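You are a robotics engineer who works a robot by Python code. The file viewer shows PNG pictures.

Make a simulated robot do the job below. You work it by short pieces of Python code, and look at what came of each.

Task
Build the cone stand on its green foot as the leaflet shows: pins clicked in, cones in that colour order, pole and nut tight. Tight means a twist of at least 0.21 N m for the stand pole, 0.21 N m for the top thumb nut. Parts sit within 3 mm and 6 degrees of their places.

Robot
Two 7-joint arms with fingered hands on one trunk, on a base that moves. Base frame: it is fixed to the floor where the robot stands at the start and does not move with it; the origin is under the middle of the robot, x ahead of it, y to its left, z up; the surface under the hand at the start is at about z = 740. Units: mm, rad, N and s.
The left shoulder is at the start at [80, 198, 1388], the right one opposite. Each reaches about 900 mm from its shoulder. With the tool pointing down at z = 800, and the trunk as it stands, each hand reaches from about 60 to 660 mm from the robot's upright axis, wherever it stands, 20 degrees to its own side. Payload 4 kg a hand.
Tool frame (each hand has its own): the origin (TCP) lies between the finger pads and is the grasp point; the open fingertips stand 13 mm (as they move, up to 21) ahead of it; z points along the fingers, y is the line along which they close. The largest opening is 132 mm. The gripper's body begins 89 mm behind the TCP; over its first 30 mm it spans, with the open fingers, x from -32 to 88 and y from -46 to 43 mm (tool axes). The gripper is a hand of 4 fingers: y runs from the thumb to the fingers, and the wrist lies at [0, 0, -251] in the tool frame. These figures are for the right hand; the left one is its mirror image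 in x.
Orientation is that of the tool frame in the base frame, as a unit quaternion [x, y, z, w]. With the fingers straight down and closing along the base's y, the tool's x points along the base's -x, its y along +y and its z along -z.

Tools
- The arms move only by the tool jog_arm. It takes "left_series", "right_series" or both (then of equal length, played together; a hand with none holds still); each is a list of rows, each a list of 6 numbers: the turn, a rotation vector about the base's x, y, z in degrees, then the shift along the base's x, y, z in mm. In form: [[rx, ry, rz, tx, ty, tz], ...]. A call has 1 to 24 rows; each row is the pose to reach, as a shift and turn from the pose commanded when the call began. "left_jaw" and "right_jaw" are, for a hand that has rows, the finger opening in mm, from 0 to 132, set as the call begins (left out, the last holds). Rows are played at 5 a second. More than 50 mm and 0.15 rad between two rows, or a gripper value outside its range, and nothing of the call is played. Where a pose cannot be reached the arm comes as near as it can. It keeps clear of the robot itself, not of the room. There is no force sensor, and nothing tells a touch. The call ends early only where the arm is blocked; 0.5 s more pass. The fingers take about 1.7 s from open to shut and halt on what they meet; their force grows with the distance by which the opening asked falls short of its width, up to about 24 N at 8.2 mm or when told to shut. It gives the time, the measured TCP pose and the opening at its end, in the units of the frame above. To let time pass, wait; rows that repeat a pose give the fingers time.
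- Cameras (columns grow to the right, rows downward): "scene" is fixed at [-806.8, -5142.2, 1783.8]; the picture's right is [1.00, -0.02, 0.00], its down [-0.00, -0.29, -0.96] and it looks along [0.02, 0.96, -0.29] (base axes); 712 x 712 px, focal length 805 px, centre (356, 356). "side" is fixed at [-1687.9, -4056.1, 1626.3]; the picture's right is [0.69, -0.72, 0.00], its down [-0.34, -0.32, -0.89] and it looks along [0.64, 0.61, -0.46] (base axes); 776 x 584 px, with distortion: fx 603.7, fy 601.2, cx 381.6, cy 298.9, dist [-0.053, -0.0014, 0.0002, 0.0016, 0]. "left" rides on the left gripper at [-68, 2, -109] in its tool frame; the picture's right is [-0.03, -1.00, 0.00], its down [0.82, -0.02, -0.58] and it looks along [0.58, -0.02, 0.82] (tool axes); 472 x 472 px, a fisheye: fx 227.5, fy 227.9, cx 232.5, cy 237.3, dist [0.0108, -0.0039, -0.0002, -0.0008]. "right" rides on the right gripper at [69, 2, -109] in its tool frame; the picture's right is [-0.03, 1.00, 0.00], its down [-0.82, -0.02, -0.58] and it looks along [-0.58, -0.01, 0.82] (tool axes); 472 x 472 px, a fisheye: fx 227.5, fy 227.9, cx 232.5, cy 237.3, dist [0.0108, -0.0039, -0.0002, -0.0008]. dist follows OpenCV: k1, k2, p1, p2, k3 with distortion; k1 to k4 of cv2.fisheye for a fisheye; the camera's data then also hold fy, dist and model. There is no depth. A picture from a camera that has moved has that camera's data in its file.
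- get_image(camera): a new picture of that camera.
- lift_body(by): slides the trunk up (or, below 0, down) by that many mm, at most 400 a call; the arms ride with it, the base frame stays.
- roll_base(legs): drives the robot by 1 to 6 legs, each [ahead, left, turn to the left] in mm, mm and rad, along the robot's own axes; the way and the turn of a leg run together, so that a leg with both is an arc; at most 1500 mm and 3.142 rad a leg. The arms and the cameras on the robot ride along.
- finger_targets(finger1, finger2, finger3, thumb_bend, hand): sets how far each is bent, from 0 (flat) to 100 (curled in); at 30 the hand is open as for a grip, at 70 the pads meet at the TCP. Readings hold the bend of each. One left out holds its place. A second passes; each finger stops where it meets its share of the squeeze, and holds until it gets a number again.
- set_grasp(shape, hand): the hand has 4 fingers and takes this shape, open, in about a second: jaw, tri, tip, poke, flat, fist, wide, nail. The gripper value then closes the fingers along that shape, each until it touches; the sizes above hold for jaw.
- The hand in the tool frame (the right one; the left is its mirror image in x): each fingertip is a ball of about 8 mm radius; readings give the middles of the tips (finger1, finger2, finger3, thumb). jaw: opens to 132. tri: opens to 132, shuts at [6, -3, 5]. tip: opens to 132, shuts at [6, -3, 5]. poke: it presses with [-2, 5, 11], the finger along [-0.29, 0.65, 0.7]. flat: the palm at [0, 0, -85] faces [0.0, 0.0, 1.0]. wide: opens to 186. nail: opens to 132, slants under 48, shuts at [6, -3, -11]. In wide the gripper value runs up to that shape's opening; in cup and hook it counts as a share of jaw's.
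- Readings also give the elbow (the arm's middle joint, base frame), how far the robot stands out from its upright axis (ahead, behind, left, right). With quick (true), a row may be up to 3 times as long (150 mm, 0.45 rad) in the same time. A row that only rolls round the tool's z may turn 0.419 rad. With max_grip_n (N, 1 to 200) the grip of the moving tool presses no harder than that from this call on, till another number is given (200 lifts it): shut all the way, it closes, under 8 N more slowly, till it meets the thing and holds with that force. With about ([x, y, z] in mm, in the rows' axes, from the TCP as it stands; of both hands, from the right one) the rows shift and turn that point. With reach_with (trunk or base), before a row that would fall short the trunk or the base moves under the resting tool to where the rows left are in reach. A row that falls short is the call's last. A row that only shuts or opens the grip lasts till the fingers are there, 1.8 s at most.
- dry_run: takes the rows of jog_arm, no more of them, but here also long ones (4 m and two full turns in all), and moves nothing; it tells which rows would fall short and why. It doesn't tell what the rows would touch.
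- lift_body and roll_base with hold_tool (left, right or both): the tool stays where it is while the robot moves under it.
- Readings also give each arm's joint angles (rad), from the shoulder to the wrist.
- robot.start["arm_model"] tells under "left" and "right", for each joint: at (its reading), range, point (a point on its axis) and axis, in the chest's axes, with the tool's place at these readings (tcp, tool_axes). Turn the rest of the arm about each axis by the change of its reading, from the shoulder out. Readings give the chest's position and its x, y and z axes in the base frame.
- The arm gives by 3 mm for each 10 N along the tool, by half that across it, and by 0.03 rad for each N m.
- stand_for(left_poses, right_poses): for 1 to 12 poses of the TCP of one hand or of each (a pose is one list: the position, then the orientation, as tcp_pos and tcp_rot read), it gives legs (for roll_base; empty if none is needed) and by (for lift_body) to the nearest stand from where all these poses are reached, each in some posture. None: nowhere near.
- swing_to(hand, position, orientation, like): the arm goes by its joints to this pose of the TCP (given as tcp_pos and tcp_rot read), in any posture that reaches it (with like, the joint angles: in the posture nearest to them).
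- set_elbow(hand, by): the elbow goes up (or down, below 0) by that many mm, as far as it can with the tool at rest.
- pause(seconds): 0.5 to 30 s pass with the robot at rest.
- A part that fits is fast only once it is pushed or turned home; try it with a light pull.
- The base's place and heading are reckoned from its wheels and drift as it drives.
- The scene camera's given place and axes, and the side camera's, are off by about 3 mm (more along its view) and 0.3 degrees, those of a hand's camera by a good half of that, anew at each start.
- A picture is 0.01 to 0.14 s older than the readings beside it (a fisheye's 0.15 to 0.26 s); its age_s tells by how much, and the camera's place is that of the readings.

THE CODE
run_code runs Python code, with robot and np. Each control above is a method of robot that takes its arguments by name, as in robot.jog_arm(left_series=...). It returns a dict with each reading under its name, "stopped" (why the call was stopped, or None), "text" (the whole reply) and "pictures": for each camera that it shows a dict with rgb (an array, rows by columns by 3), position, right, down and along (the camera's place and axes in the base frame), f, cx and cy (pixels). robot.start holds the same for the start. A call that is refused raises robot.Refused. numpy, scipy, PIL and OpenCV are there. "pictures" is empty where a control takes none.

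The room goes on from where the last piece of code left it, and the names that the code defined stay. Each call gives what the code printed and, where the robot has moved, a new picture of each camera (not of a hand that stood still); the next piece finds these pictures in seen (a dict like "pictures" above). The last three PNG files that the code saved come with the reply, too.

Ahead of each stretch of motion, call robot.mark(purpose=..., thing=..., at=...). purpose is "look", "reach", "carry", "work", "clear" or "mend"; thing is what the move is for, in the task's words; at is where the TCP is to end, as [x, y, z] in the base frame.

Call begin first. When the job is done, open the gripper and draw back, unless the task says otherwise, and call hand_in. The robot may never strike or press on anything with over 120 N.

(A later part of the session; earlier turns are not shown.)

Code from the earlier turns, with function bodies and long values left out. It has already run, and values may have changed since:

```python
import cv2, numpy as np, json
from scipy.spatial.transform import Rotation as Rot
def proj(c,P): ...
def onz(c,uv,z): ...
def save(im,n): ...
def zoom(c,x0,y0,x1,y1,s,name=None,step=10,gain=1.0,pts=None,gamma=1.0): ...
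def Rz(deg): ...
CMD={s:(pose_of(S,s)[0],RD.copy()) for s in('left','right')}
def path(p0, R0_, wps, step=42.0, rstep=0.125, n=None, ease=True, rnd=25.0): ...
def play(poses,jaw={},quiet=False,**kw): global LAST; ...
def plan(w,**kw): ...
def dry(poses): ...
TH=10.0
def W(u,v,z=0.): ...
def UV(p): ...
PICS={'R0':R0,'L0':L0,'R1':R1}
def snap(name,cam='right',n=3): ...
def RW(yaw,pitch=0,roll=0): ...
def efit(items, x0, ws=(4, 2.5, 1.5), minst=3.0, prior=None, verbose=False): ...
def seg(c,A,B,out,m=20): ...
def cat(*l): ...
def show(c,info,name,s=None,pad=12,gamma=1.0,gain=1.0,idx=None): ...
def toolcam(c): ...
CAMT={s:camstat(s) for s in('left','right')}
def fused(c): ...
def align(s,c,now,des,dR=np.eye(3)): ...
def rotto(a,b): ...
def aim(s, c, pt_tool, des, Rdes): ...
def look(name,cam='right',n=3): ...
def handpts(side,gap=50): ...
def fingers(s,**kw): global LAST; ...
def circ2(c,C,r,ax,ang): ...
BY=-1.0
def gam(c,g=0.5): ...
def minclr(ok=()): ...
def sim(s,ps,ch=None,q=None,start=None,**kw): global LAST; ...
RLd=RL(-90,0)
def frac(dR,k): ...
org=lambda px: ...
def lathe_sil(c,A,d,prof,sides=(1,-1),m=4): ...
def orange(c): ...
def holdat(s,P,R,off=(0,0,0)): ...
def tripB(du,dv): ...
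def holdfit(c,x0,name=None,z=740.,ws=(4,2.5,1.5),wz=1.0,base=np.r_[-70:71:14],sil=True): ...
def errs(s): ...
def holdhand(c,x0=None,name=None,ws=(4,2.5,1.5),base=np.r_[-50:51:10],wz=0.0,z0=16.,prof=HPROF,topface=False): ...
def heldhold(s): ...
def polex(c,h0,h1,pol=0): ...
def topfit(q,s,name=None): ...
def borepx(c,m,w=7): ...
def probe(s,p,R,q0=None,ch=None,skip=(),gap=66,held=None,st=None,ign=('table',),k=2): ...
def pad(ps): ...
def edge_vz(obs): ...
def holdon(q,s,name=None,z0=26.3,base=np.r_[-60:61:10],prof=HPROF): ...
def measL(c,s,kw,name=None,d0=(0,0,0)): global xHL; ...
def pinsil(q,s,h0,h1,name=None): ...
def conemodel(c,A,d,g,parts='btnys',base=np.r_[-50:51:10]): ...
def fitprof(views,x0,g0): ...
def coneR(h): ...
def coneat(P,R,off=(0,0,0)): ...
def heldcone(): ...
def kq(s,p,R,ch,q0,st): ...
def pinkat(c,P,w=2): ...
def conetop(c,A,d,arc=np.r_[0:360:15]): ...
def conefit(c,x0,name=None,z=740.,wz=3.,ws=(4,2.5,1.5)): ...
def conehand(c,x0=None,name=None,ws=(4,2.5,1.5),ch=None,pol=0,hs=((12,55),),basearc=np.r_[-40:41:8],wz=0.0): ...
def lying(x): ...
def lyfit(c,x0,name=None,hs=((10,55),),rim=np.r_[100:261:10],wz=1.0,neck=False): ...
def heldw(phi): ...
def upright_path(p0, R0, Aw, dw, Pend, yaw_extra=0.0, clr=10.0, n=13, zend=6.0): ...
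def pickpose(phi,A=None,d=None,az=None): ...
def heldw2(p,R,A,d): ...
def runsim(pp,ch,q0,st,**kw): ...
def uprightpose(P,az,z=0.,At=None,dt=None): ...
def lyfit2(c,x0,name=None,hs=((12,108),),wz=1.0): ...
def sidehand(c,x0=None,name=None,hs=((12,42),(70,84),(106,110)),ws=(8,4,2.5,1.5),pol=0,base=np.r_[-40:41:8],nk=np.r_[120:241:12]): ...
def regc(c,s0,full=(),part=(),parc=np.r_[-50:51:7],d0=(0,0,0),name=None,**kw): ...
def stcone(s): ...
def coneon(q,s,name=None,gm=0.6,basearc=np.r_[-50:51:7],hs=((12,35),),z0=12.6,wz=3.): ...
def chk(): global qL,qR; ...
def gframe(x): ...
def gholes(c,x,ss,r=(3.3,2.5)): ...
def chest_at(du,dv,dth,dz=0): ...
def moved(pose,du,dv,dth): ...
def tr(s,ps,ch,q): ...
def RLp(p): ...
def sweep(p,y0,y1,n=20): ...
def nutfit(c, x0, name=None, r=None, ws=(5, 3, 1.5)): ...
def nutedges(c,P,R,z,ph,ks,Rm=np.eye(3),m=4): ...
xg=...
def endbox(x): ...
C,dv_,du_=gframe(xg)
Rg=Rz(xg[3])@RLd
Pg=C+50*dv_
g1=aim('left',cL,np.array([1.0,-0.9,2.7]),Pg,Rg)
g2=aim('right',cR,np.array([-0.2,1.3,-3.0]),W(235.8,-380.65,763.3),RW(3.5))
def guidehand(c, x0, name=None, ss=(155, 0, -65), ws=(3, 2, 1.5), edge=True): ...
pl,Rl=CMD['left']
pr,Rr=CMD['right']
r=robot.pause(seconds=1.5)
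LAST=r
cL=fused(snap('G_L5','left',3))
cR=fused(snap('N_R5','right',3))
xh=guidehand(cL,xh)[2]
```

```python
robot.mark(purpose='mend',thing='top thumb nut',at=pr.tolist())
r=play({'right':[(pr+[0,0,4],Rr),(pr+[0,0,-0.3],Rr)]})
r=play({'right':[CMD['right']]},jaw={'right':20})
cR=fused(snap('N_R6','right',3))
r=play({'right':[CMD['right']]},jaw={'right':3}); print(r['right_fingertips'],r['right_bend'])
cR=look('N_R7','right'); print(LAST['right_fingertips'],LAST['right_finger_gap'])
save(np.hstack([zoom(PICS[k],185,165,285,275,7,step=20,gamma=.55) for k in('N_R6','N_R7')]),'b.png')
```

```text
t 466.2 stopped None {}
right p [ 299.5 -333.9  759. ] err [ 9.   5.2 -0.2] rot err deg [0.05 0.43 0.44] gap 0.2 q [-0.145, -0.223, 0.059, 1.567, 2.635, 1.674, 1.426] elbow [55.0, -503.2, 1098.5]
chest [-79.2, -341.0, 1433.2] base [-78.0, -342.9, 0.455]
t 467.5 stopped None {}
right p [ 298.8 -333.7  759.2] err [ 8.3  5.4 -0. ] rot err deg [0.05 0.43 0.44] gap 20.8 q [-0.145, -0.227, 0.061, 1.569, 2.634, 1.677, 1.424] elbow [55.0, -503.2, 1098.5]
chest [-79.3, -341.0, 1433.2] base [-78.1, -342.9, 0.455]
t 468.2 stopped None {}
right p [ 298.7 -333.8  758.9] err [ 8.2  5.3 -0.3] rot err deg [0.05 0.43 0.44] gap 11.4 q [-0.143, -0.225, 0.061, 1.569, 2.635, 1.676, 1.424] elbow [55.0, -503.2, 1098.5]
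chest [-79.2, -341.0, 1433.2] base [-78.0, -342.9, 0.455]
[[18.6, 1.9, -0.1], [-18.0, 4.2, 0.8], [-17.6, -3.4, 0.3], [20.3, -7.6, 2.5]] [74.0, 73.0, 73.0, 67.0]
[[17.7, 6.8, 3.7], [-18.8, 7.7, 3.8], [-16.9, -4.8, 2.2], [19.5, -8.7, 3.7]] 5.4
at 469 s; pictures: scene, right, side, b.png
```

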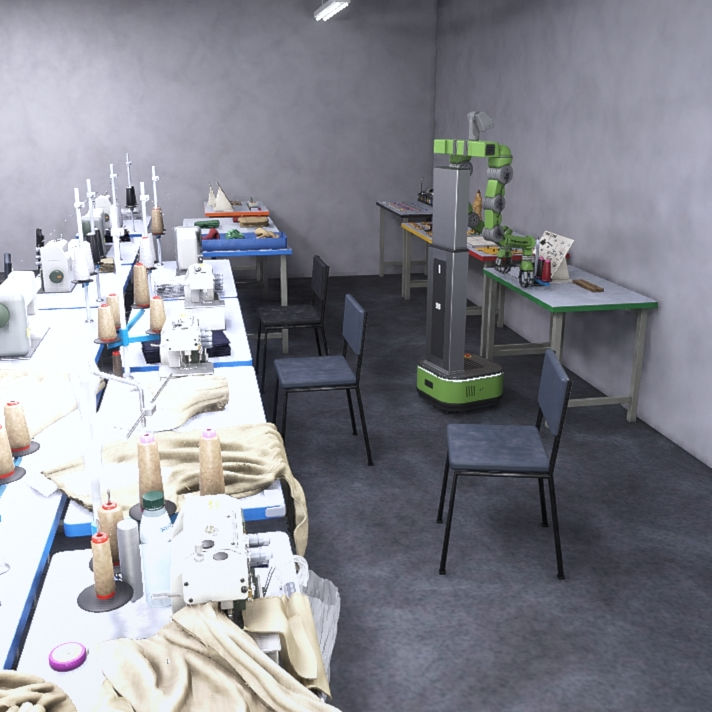

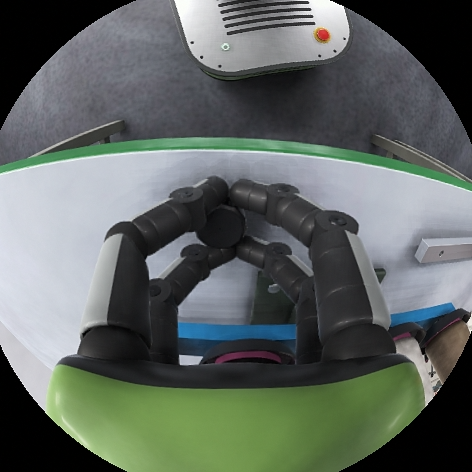

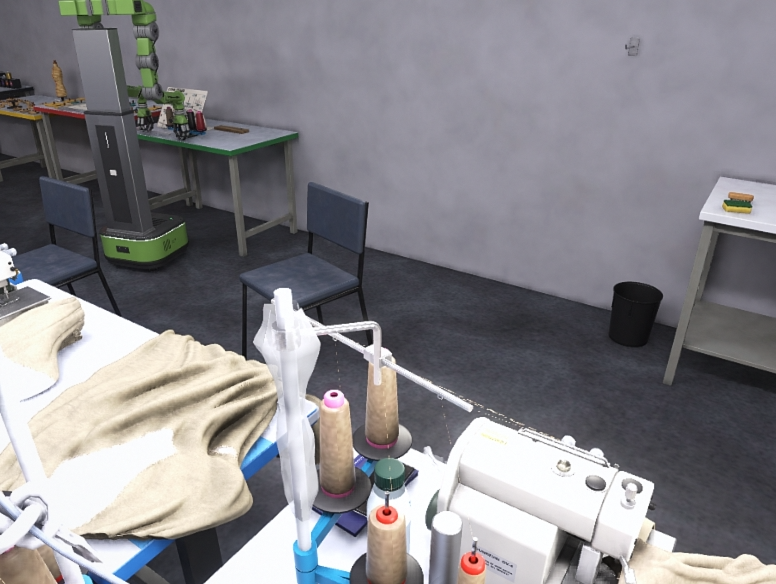

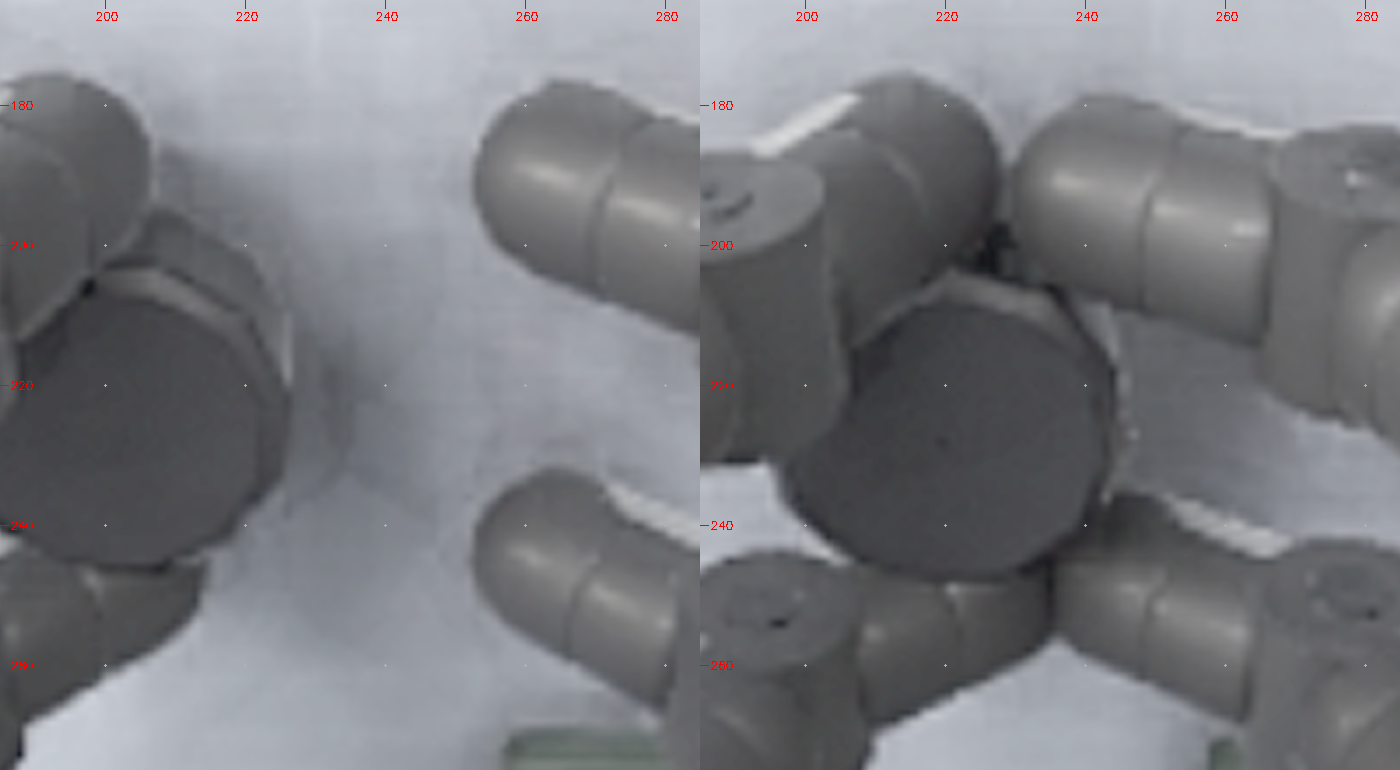

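```python
r=fingers('right',finger1=54,finger2=54,finger3=48)
cR=fused(snap('N_R8','right',3)); zoom(cR,150,150,310,290,6,'b.png',step=20,gamma=.55)
```

```text
t 470.0 tips [[18.2, 33.5, 5.2], [-17.9, 34.4, 5.1], [-17.4, -39.6, 6.1], [19.0, 5.7, -3.3]] [54.0, 54.0, 51.0, 78.0] None
at 470 s; pictures: scene, right, side, b.png
```

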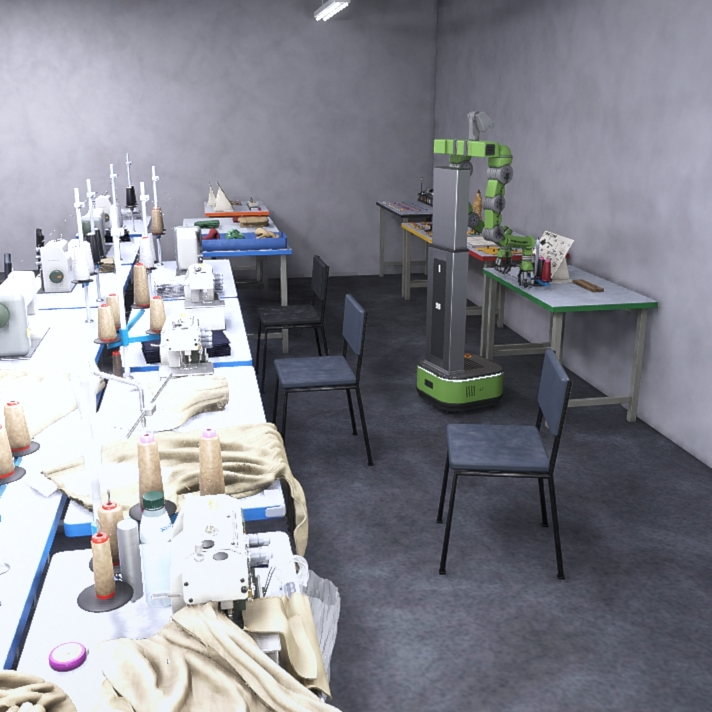

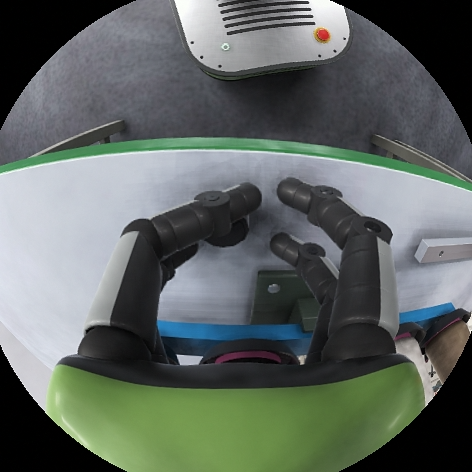

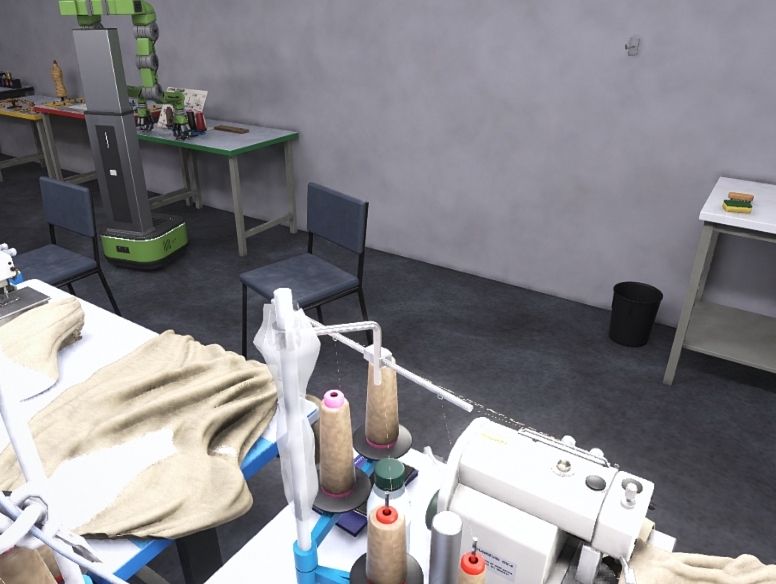

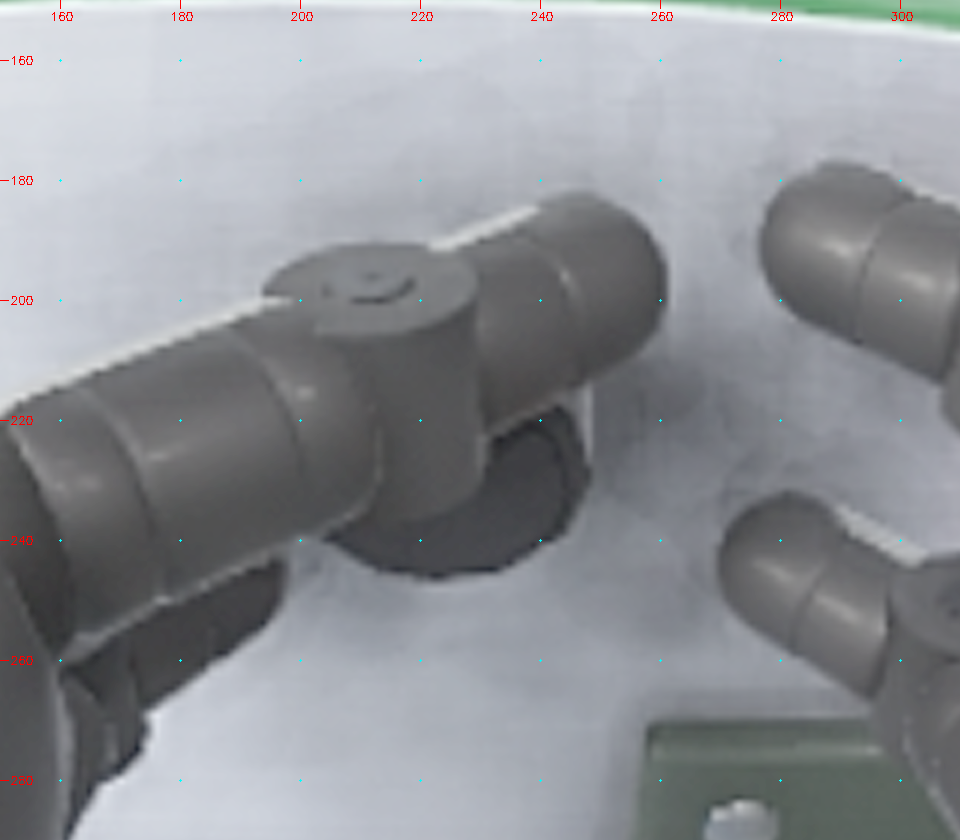

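```python
Pn=onz(cR,(223.3,226.3),763.3); print(np.round(UV(Pn),1),np.round(cR['tR'].T@(Pn-cR['tp']),1))
NP=np.array([-18.5,1.3,-2.6])
g2=aim('right',cR,NP,Pn,RW(3.5)); print(np.round(UV(g2[0]-CMD['right'][0]),1))
robot.mark(purpose='reach',thing='top thumb nut',at=g2[0].tolist())
r=play({'right':[g2]})
r=play({'right':[g2]},jaw={'right':46})
cR=look('N_R9','right')
def nuthand(c,x0,name=None,ws=(3,2,1.5),fixz=None):
    # top face centre in tool (x,y,z): silhouette circles of the knob
    g=gam(toolcam(c),.55); n=np.array([0,0,-1.])
    it=[(g,lambda x:circ2(g,np.array(x[:3])-14.3*n,14.3,n,np.r_[-50:51:7]),None,1),(g,lambda x:circ2(g,np.array(x[:3]),13.0,n,np.r_[130:231:7]),None,1),
        (g,lambda x:circ2(g,np.array(x[:3]),13.0,n,np.r_[-40:41:8]),None,1)]
    x,i=efit(it,x0,ws=ws,minst=1.5,prior=lambda x:[(fixz or .1)*(x[2]-x0[2])]); print('nut in tool',np.round(x,2).tolist(),round(i['rms'],2),i['n'])
    if name: show(g,i,name,pad=25)
    return x
zt=(cR['tR'].T@(Pn-cR['tp']))[2]; xn=nuthand(cR,[-18.5,1.3,zt],'a.png',ws=(5,3,1.5),fixz=5)
```

```text
[ 235.  -385.3  763.3] [ 1.6 -4.7 -3.7]
[-19.7  -7.3   1.1]
t 470.7 stopped None {}
right p [ 279.9 -345.2  761.5] err [7.6 4.4 1.2] rot err deg [0.37 0.25 0.73] gap 14.2 q [-0.152, -0.291, 0.065, 1.627, 2.637, 1.67, 1.435] elbow [36.9, -516.5, 1099.6]
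chest [-79.5, -342.9, 1432.2] base [-78.0, -342.9, 0.455]
t 471.5 stopped None {}
right p [ 280.2 -345.   760.2] err [ 7.9  4.6 -0.1] rot err deg [0.26 0.23 0.62] gap 45.4 q [-0.15, -0.288, 0.063, 1.623, 2.639, 1.669, 1.435] elbow [35.7, -518.6, 1101.9]
chest [-78.7, -342.4, 1433.2] base [-78.1, -342.9, 0.455]
nut in tool [-16.24, 0.94, -2.72] 0.38 [15, 15, 11]
at 472 s; pictures: scene, right, side, a.png
```

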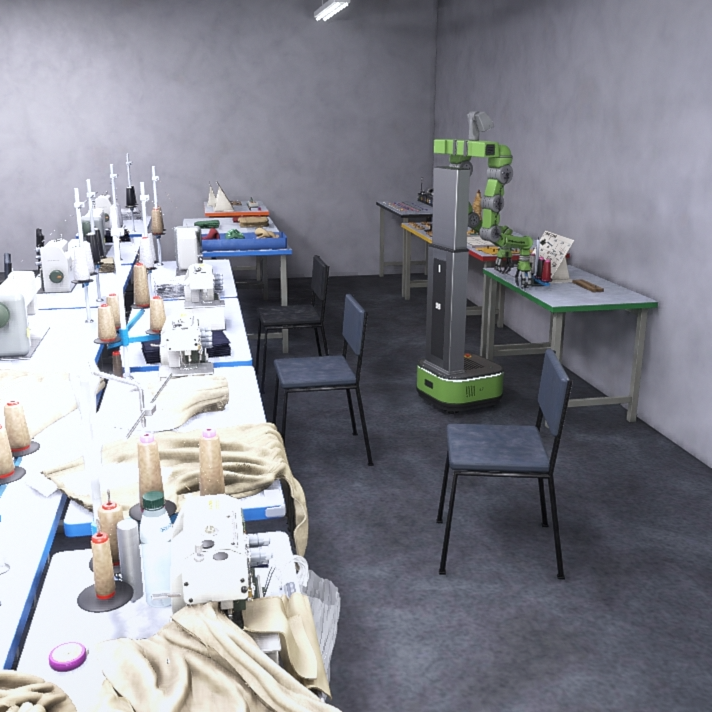

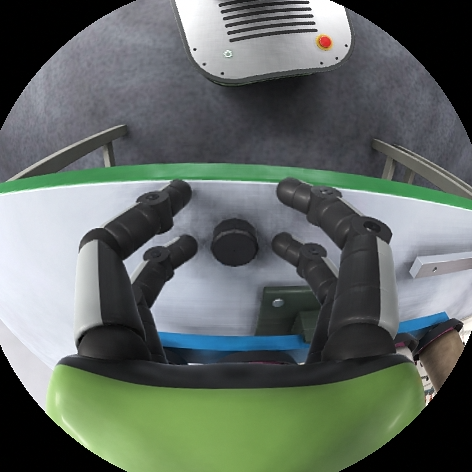

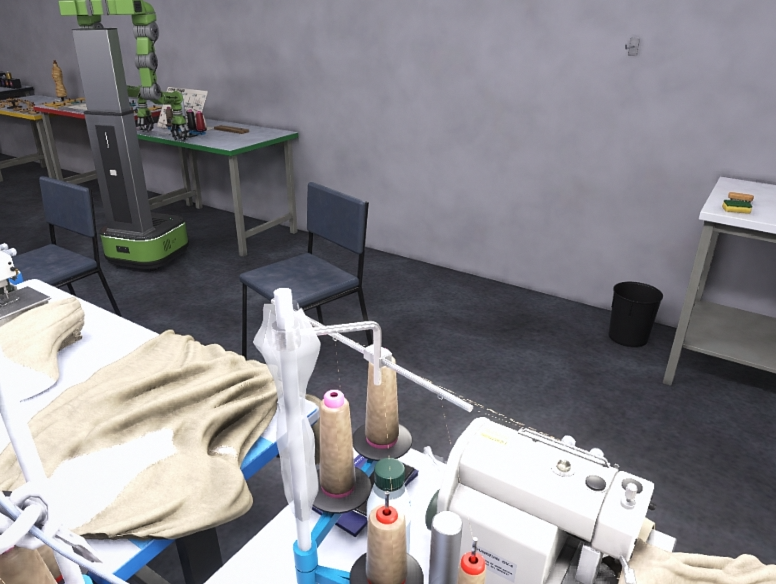

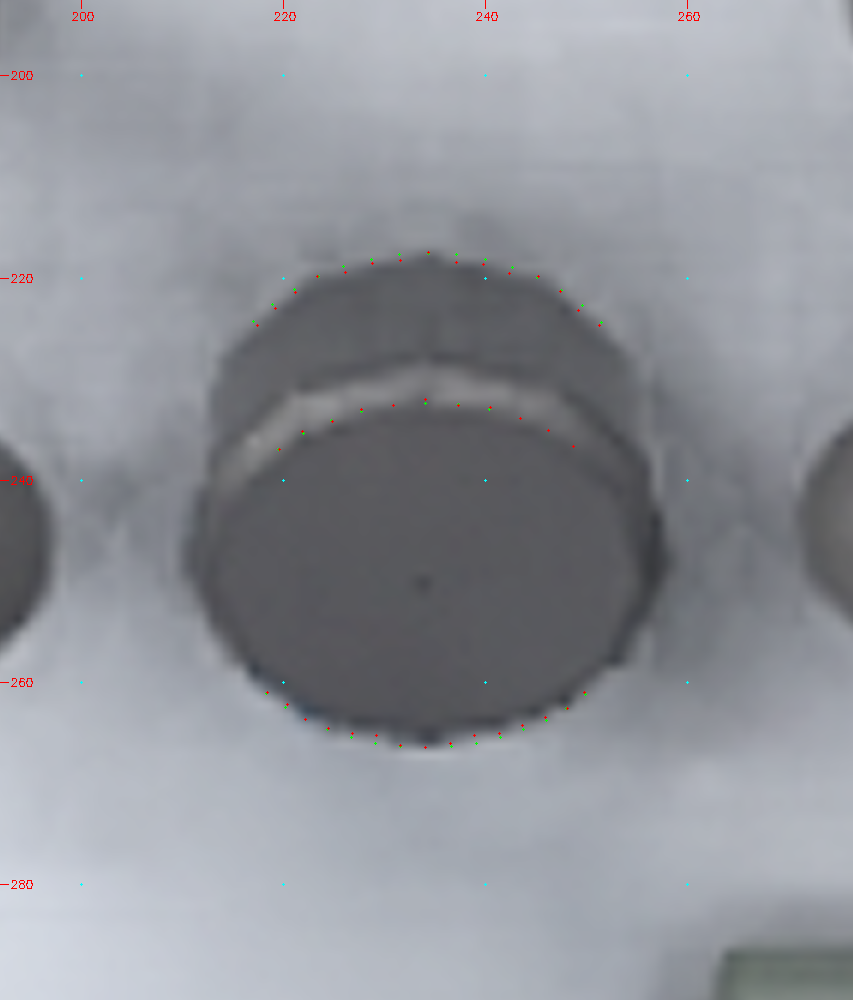

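```python
Pn=cR['tp']+cR['tR']@xn
g2=aim('right',cR,NP,Pn,RW(18.5))
r=play({'right':path(*CMD['right'],[g2],rstep=0.14,ease=False)})
cR=fused(snap('N_R10','right',2)); xn=nuthand(cR,NP,fixz=.5)
if abs(xn[0]-NP[0])<2.0:
    r=play({'right':[g2]},jaw={'right':0}); print(r['right_fingertips'])
    robot.mark(purpose='carry',thing='top thumb nut',at=W(333.5,-302,1060).tolist())
    r=play({'right':[(g2[0]+[0,0,5],g2[1]),(g2[0]+[0,0,13],g2[1])]})
    cR=look('N_R11','right'); print(LAST['right_fingertips']); xn=nuthand(cR,xn,'a.png',fixz=.5)
```

```text
t 472.9 stopped None {}
right p [ 280.8 -350.2  759.8] err [ 8.5  4.7 -0.7] rot err deg [-0.04  0.17  0.65] gap 45.5 q [-0.14, -0.298, 0.075, 1.62, 2.63, 1.677, 1.162] elbow [38.4, -512.1, 1099.3]
chest [-78.4, -342.3, 1433.2] base [-78.1, -342.9, 0.455]
nut in tool [-19.28, 1.1, -1.45] 0.29 [15, 15, 11]
t 475.2 stopped None {}
right p [ 280.8 -350.3  759.8] err [ 8.5  4.6 -0.7] rot err deg [-0.07  0.28  0.29] gap 5.4 q [-0.141, -0.298, 0.075, 1.62, 2.628, 1.677, 1.166] elbow [34.8, -514.1, 1100.5]
chest [-78.4, -342.2, 1433.2] base [-78.0, -342.9, 0.455]
[[18.3, 7.1, 4.9], [-17.9, 18.5, 4.1], [-18.6, -19.4, 3.8], [18.6, -1.9, 3.4]]
t 476.1 stopped None {}
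right p [ 281.1 -351.9  772.7] err [ 8.8  3.  -0.8] rot err deg [-0.07  0.28  0.29] gap 5.4 q [-0.136, -0.319, 0.096, 1.66, 2.606, 1.73, 1.138] elbow [34.4, -516.3, 1102.8]
chest [-78.7, -342.3, 1433.2] base [-78.1, -342.9, 0.455]
[[18.3, 7.1, 4.9], [-17.9, 18.5, 4.1], [-18.6, -19.4, 3.8], [18.6, -1.9, 3.4]]
nut in tool [-18.89, 0.29, -1.22] 0.37 [3, 0, 11]
at 477 s; pictures: scene, right, side, a.png
```

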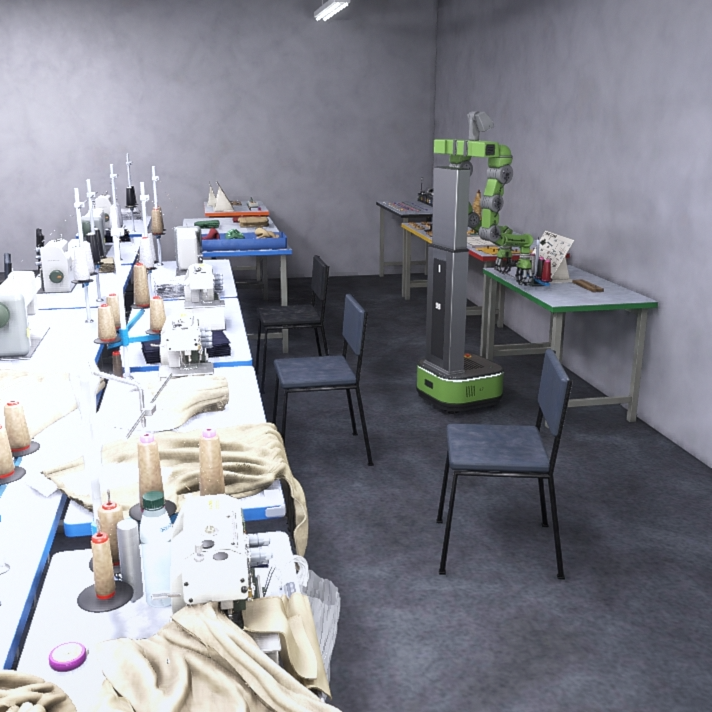

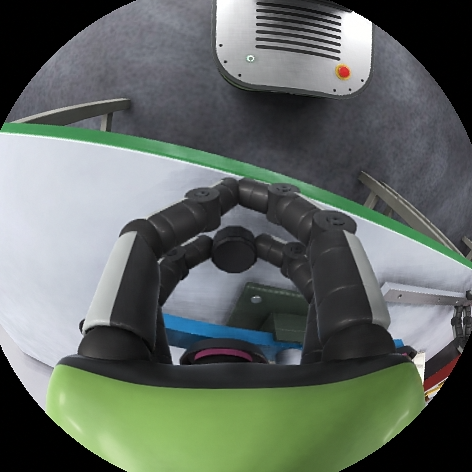

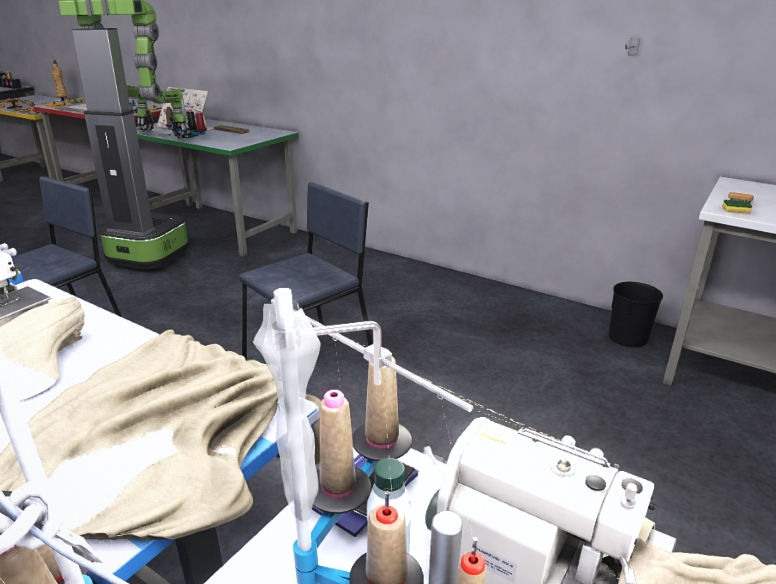

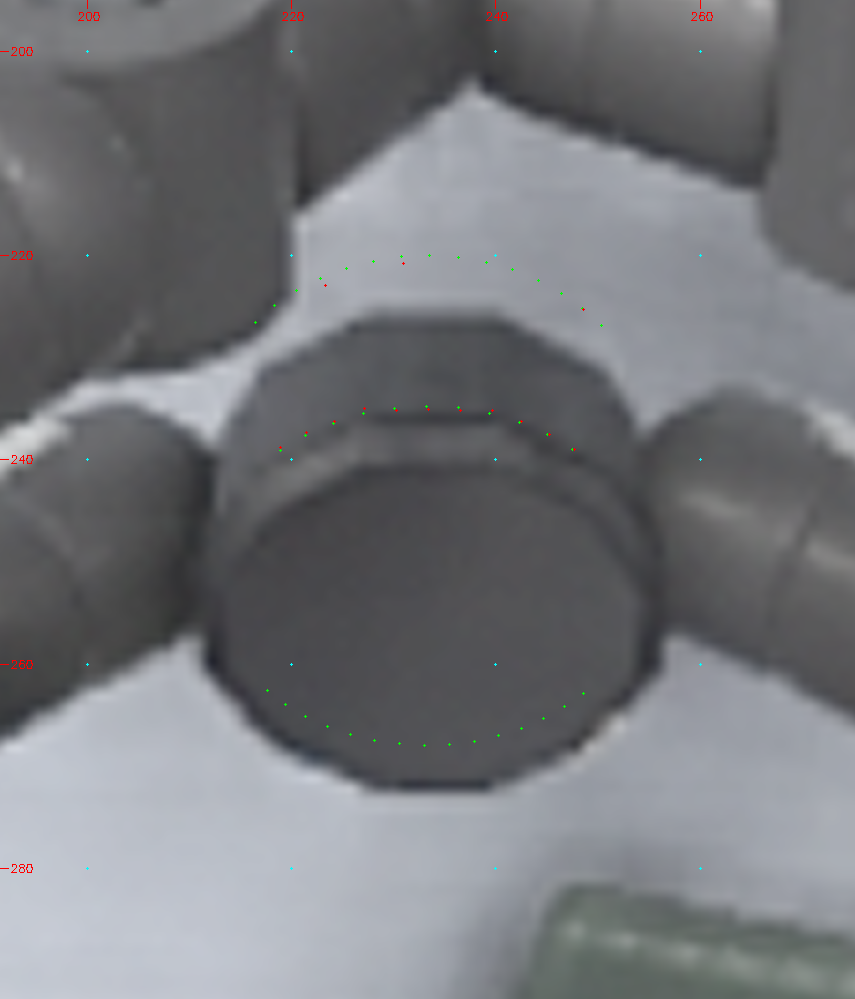

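```python
def nutpoly(c,x0,name=None,ws=(3,2,1.5,1),wt=0.02,far=(11,0,1,2,10),near=(5,6,7,4,8)):
    # x: top centre in tool (3), tilt about tool x, tilt about tool y, phase (deg); face 6 looks at the camera
    g=gam(toolcam(c),.55)
    def E(x,R,h,ks,m=4):
        Q=Rot.from_euler('xy',[x[3],x[4]],degrees=True).as_matrix(); P=np.array(x[:3])+h*Q[:,2]; out=[]
        for k in ks:
            a=np.radians(x[5]+30*(k-6)); e=lambda t:Q@[np.cos(t),np.sin(t),0]; A=P+R*e(a-np.pi/12); B=P+R*e(a+np.pi/12); out.append(seg(g,A+(B-A)*.15,B+(A-B)*.15,e(a),m))
        return cat(*out)
    it=[(g,lambda x:E(x,14.55,14.3,near),None,1),(g,lambda x:E(x,14.55,1.55,(5,6,7)),None,-1),(g,lambda x:E(x,13.23,0,(5,6,7)),None,1),(g,lambda x:E(x,13.23,0,[k for k in far if k in(11,0,1)]),None,1)]
    if 2 in far: it.append((g,lambda x:E(x,14.55,1.55,(2,10)),None,1))
    x,i=efit(it,x0,ws=ws,minst=1.0,prior=lambda x:[wt*x[3],wt*x[4]]); print('nut in tool',np.round(x,2).tolist(),round(i['rms'],2),i['n'])
    if name: show(g,i,name,pad=14)
    return x
nutpoly(PICS['N_R1'],[1.3,1.3,-3,0,0,1.5]); nutpoly(PICS['N_R9'],[-16.3,1,-2.8,0,0,15]); nutpoly(PICS['N_R10'],[-18.5,1,-2.6,0,0,0]); xn=nutpoly(PICS['N_R11'],[-21,0.5,-4,0,0,0],'a.png')
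```

```text
nut in tool [1.61, 0.17, -2.88, -0.22, -0.35, 1.86] 0.22 [18, 12, 12, 12, 8]
nut in tool [-17.07, 0.96, -1.53, 0.48, -0.26, 15.96] 0.25 [19, 11, 12, 12, 8]
nut in tool [-18.93, 1.0, -1.88, -0.42, -0.26, -1.61] 0.21 [20, 12, 12, 12, 8]
nut in tool [-21.63, 0.51, -2.74, 0.19, -1.18, 1.63] 0.25 [20, 11, 11, 12, 8]
at 477 s; pictures: a.png
```

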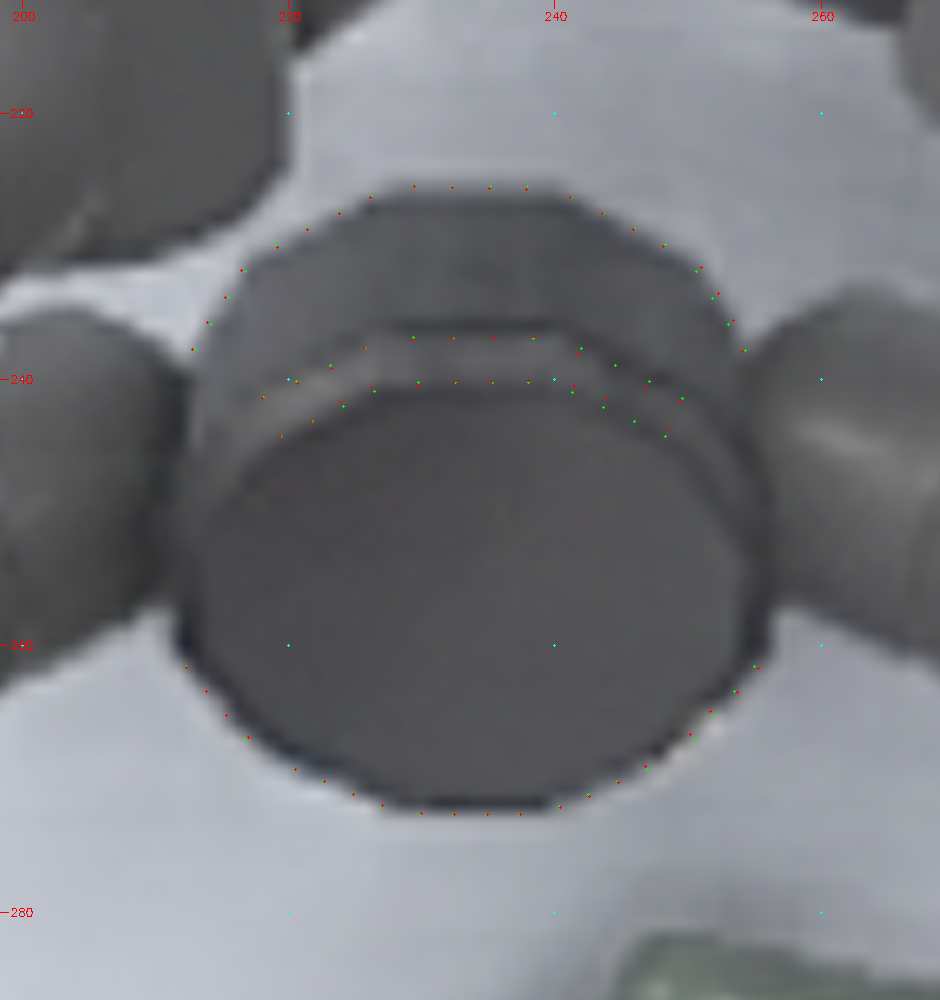

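```python
r=robot.pause(seconds=1.0); LAST=r; r['cmd']=dict(CMD)
cR=fused(snap('N_R12','right',3)); xn2=nutpoly(cR,xn,'a.png'); print(np.round(proj(toolcam(cR),xn[:3]),2),np.round(proj(toolcam(cR),xn2[:3]),2),LAST['right_fingertips'])
cL=fused(snap('G_L6','left',3)); xh=guidehand(cL,xh)[2]
```

```text
nut in tool [-21.58, 0.51, -2.79, 0.18, -1.18, 1.7] 0.24 [20, 11, 11, 12, 8]
[233.76 257.35] [233.76 257.35] [[18.3, 7.1, 4.9], [-17.9, 18.5, 4.1], [-18.6, -19.4, 3.8], [18.6, -1.9, 3.4]]
guide in tool [50.86, 0.01, 3.77, -1.33, -1.17] 0.42 [36]
at 478 s; pictures: scene, side, a.png
```

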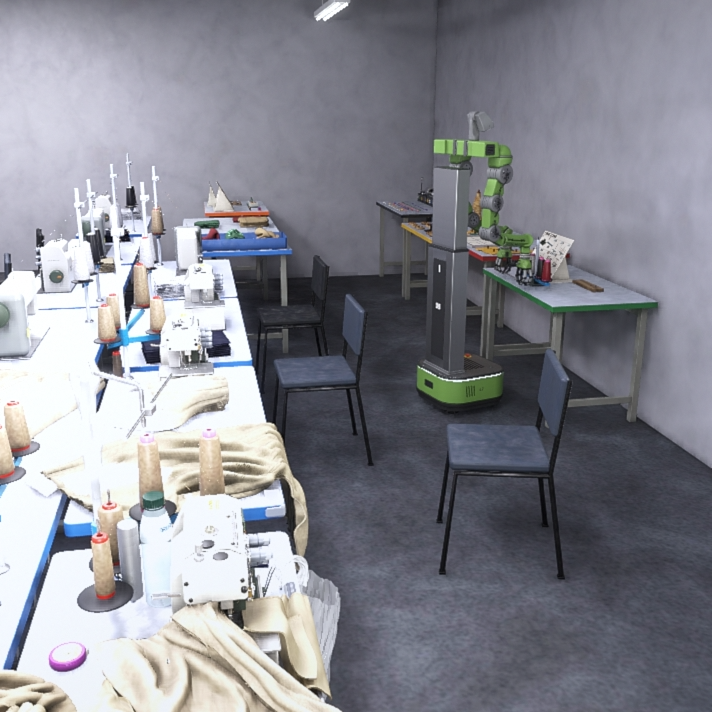

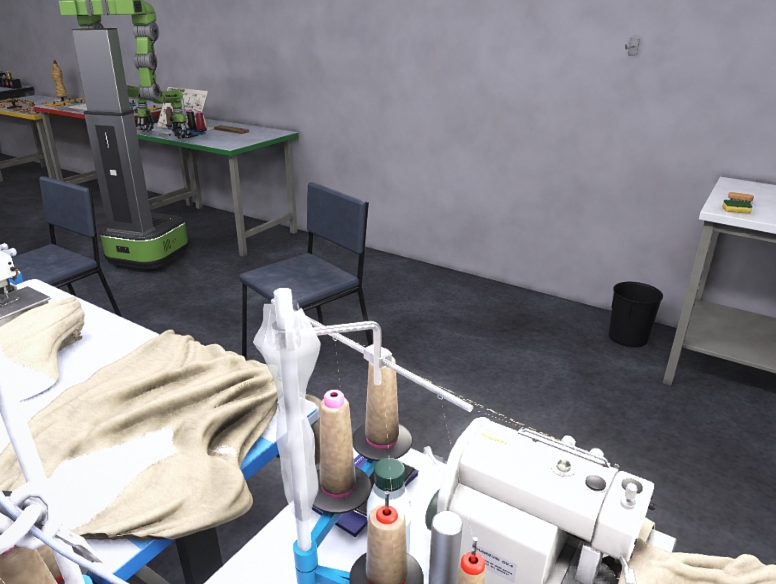

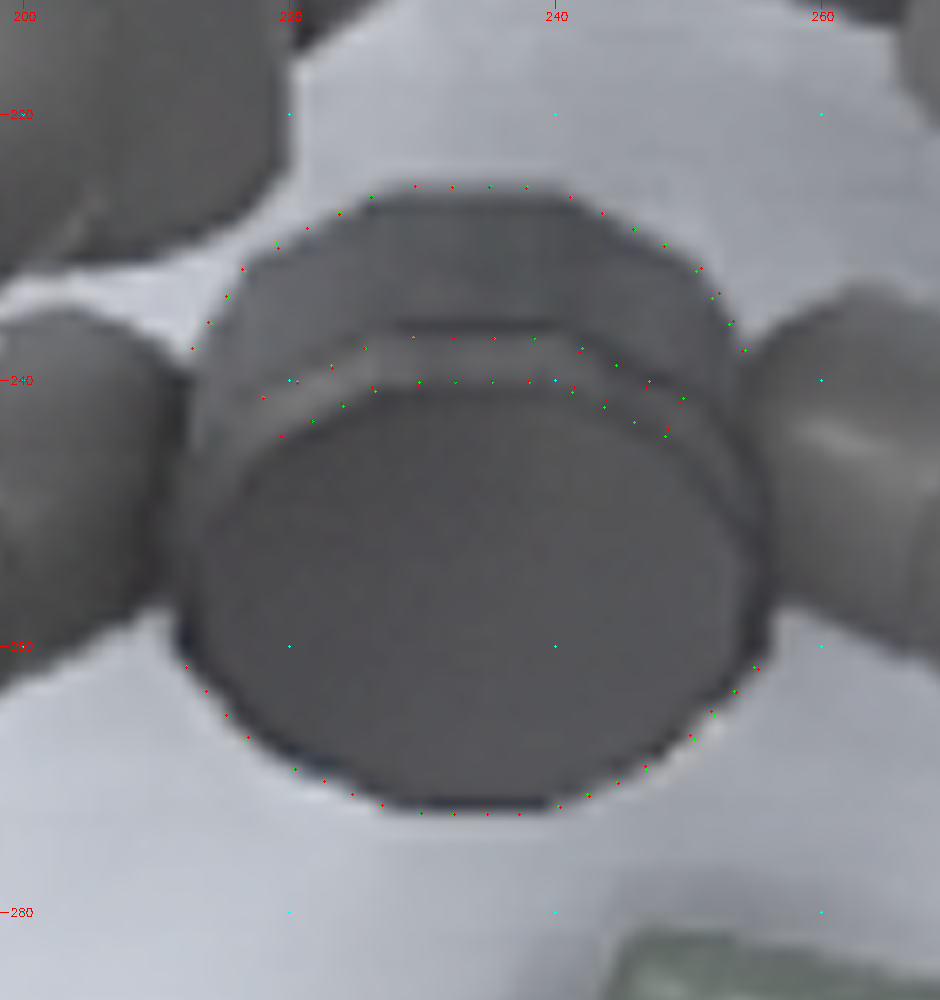

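```python
Cg,dg,xh=guidehand(cL,xh); print(np.round(UV(Cg),1),np.round(np.degrees(UV(dg)),2))
DB=Rz(TH+BY)@[0,1,0]; print(np.round(np.degrees(UV(DB)),2))
dRg=rotto(dg,DB)
def guidepts(x):
    Q=Rot.from_euler('zy',[x[3],x[4]],degrees=True).as_matrix(); return np.array([np.r_[np.array(x[:3])+Q@[s,y,4.6],6.5] for s in np.linspace(-175,175,36) for y in(-4.6,4.6)])
def mutual(ps,hl=None,hr=None,gl=14,gr=20):
    m=[]
    for (a,Ra),(b,Rb) in zip(ps['right'],ps['left']):
        A=handpts('right',gr);B=handpts('left',gl)
        if hl is not None: B=np.vstack([B,hl])
        if hr is not None: A=np.vstack([A,hr])
        D=np.linalg.norm((A[:,:3]@Ra.T+a)[:,None]-(B[:,:3]@Rb.T+b)[None],axis=2)-A[:,3,None]-B[None,:,3]; m.append(int(D.min()))
    print('mutual',m); return min(m)
wl=[align('left',cL,Cg,W(246,-46,830),frac(dRg,.3)),align('left',cL,Cg,W(258,-50,985),dRg),align('left',cL,Cg,W(312,-125,1070),dRg),align('left',cL,Cg,W(317,-285,1070),dRg),align('left',cL,Cg,W(318,-302,1060),dRg)]
eR=errs('right'); RO=RW(30); obsP=W(228,-378,1030)
wr=[(CMD['right'][0]+W(-3,0,90),RW(20)),(obsP-eR,RO)]
ps=plan({'left':wl,'right':wr},step=36)
nutheld=np.array([(-21,0.5,5,15),(-21,0.5,14,10)])
q,g1=sim('left',ps['left'],gap=14,held=guidepts(xh),skip=('table',)); m1=minclr(); q,g2=sim('right',ps['right'],gap=20,held=nutheld,skip=('table',)); m2=minclr(); m3=mutual(ps,guidepts(xh),nutheld)
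cv=dict(cR); t_,M_=CAMT['right']; cv['position']=obsP+RO@t_; A_=RO@M_; cv['right'],cv['down'],cv['along']=A_[:,0],A_[:,1],A_[:,2]; print('stud px',proj(cv,W(336,-301,1036)),proj(cv,W(336,-301,1060)))
t=dry(ps); print(t[:30])
if t.startswith('every') and min(g1,g2)>6 and min(m1,m2,m3)>10:
    robot.mark(purpose='carry',thing='guide bar',at=wl[-1][0].tolist())
    r=play(ps)
    cL=look('G_L7','left'); cR=fused(snap('N_R13','right',3))
    zoom(cL,190,240,290,340,9,'a.png',step=20); zoom(cR,170,275,310,372,7,'b.png',step=20,gamma=.8)
```

```text
guide in tool [50.86, 0.01, 3.77, -1.33, -1.17] 0.42 [36]
[243.3 -46.9 763.5] [-3.68 57.17  1.11]
[ 1.   57.29  0.  ]
left body gap [73, 64, 56, 50, 45, 41, 38, 41, 46, 53, 58, 63, 69, 76, 83, 86]
rows 16 clear: [('held/pole', 19, 15), ('hand/pole', 26, 15), ('held/disc65', 45, 1), ('held/disc155', 45, 1), ('held/cwhite', 55, 4), ('held/ctan', 56, 5)]
qmin [-0.59 -0.35  0.52  0.89  1.97  1.69 -1.28  0.01] qmax [ 0.04 -0.04  1.34  1.17  2.62  2.74 -0.8   0.02] end [-0.59 -0.04  1.12  0.94  2.    2.71 -0.88  0.01]
right body gap [39, 36, 34, 33, 31, 31, 31, 31, 31, 32, 33, 33, 33, 34, 34, 34]
rows 16 clear: [('hand/disc-155', 41, 0), ('hand/cred', 48, 6), ('hand/cblack', 52, 0), ('held/disc-65', 56, 1), ('hand/h-155', 62, 0), ('held/cblack', 63, 9)]
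qmin [-0.17 -0.81  0.11  1.71  1.85  1.75  0.21  0.  ] qmax [-0.14 -0.36  1.13  1.96  2.59  2.85  1.14  0.03] end [-0.17 -0.81  1.13  1.74  1.85  2.85  0.21  0.01]
mutual [106, 101, 98, 97, 98, 102, 103, 93, 80, 71, 47, 31, 31, 21, 16, 19]
stud px [249.05515628 346.70171312] [250.15240695 369.43622562]
every row is in reach
left fin
t 481.9 stopped None {}
left p [ 358.6 -190.3 1061.8] err [10.9  4.3 -3.1] rot err deg [-0.   -0.48  0.31] gap 13.0 q [-0.579, -0.066, 1.222, 0.808, 2.131, 2.555, -0.757] elbow [62.5, -150.1, 1231.9]
right p [ 291.4 -332.9 1029.4] err [ 9.9  4.  -0. ] rot err deg [0.14 0.29 0.24] gap 5.4 q [-0.168, -0.834, 1.216, 1.651, 1.946, 2.759, 0.293] elbow [55.3, -504.4, 1177.0]
chest [-76.7, -343.3, 1433.2] base [-78.0, -342.9, 0.455]
at 482 s; pictures: scene, right, left, side, a.png, b.png
```

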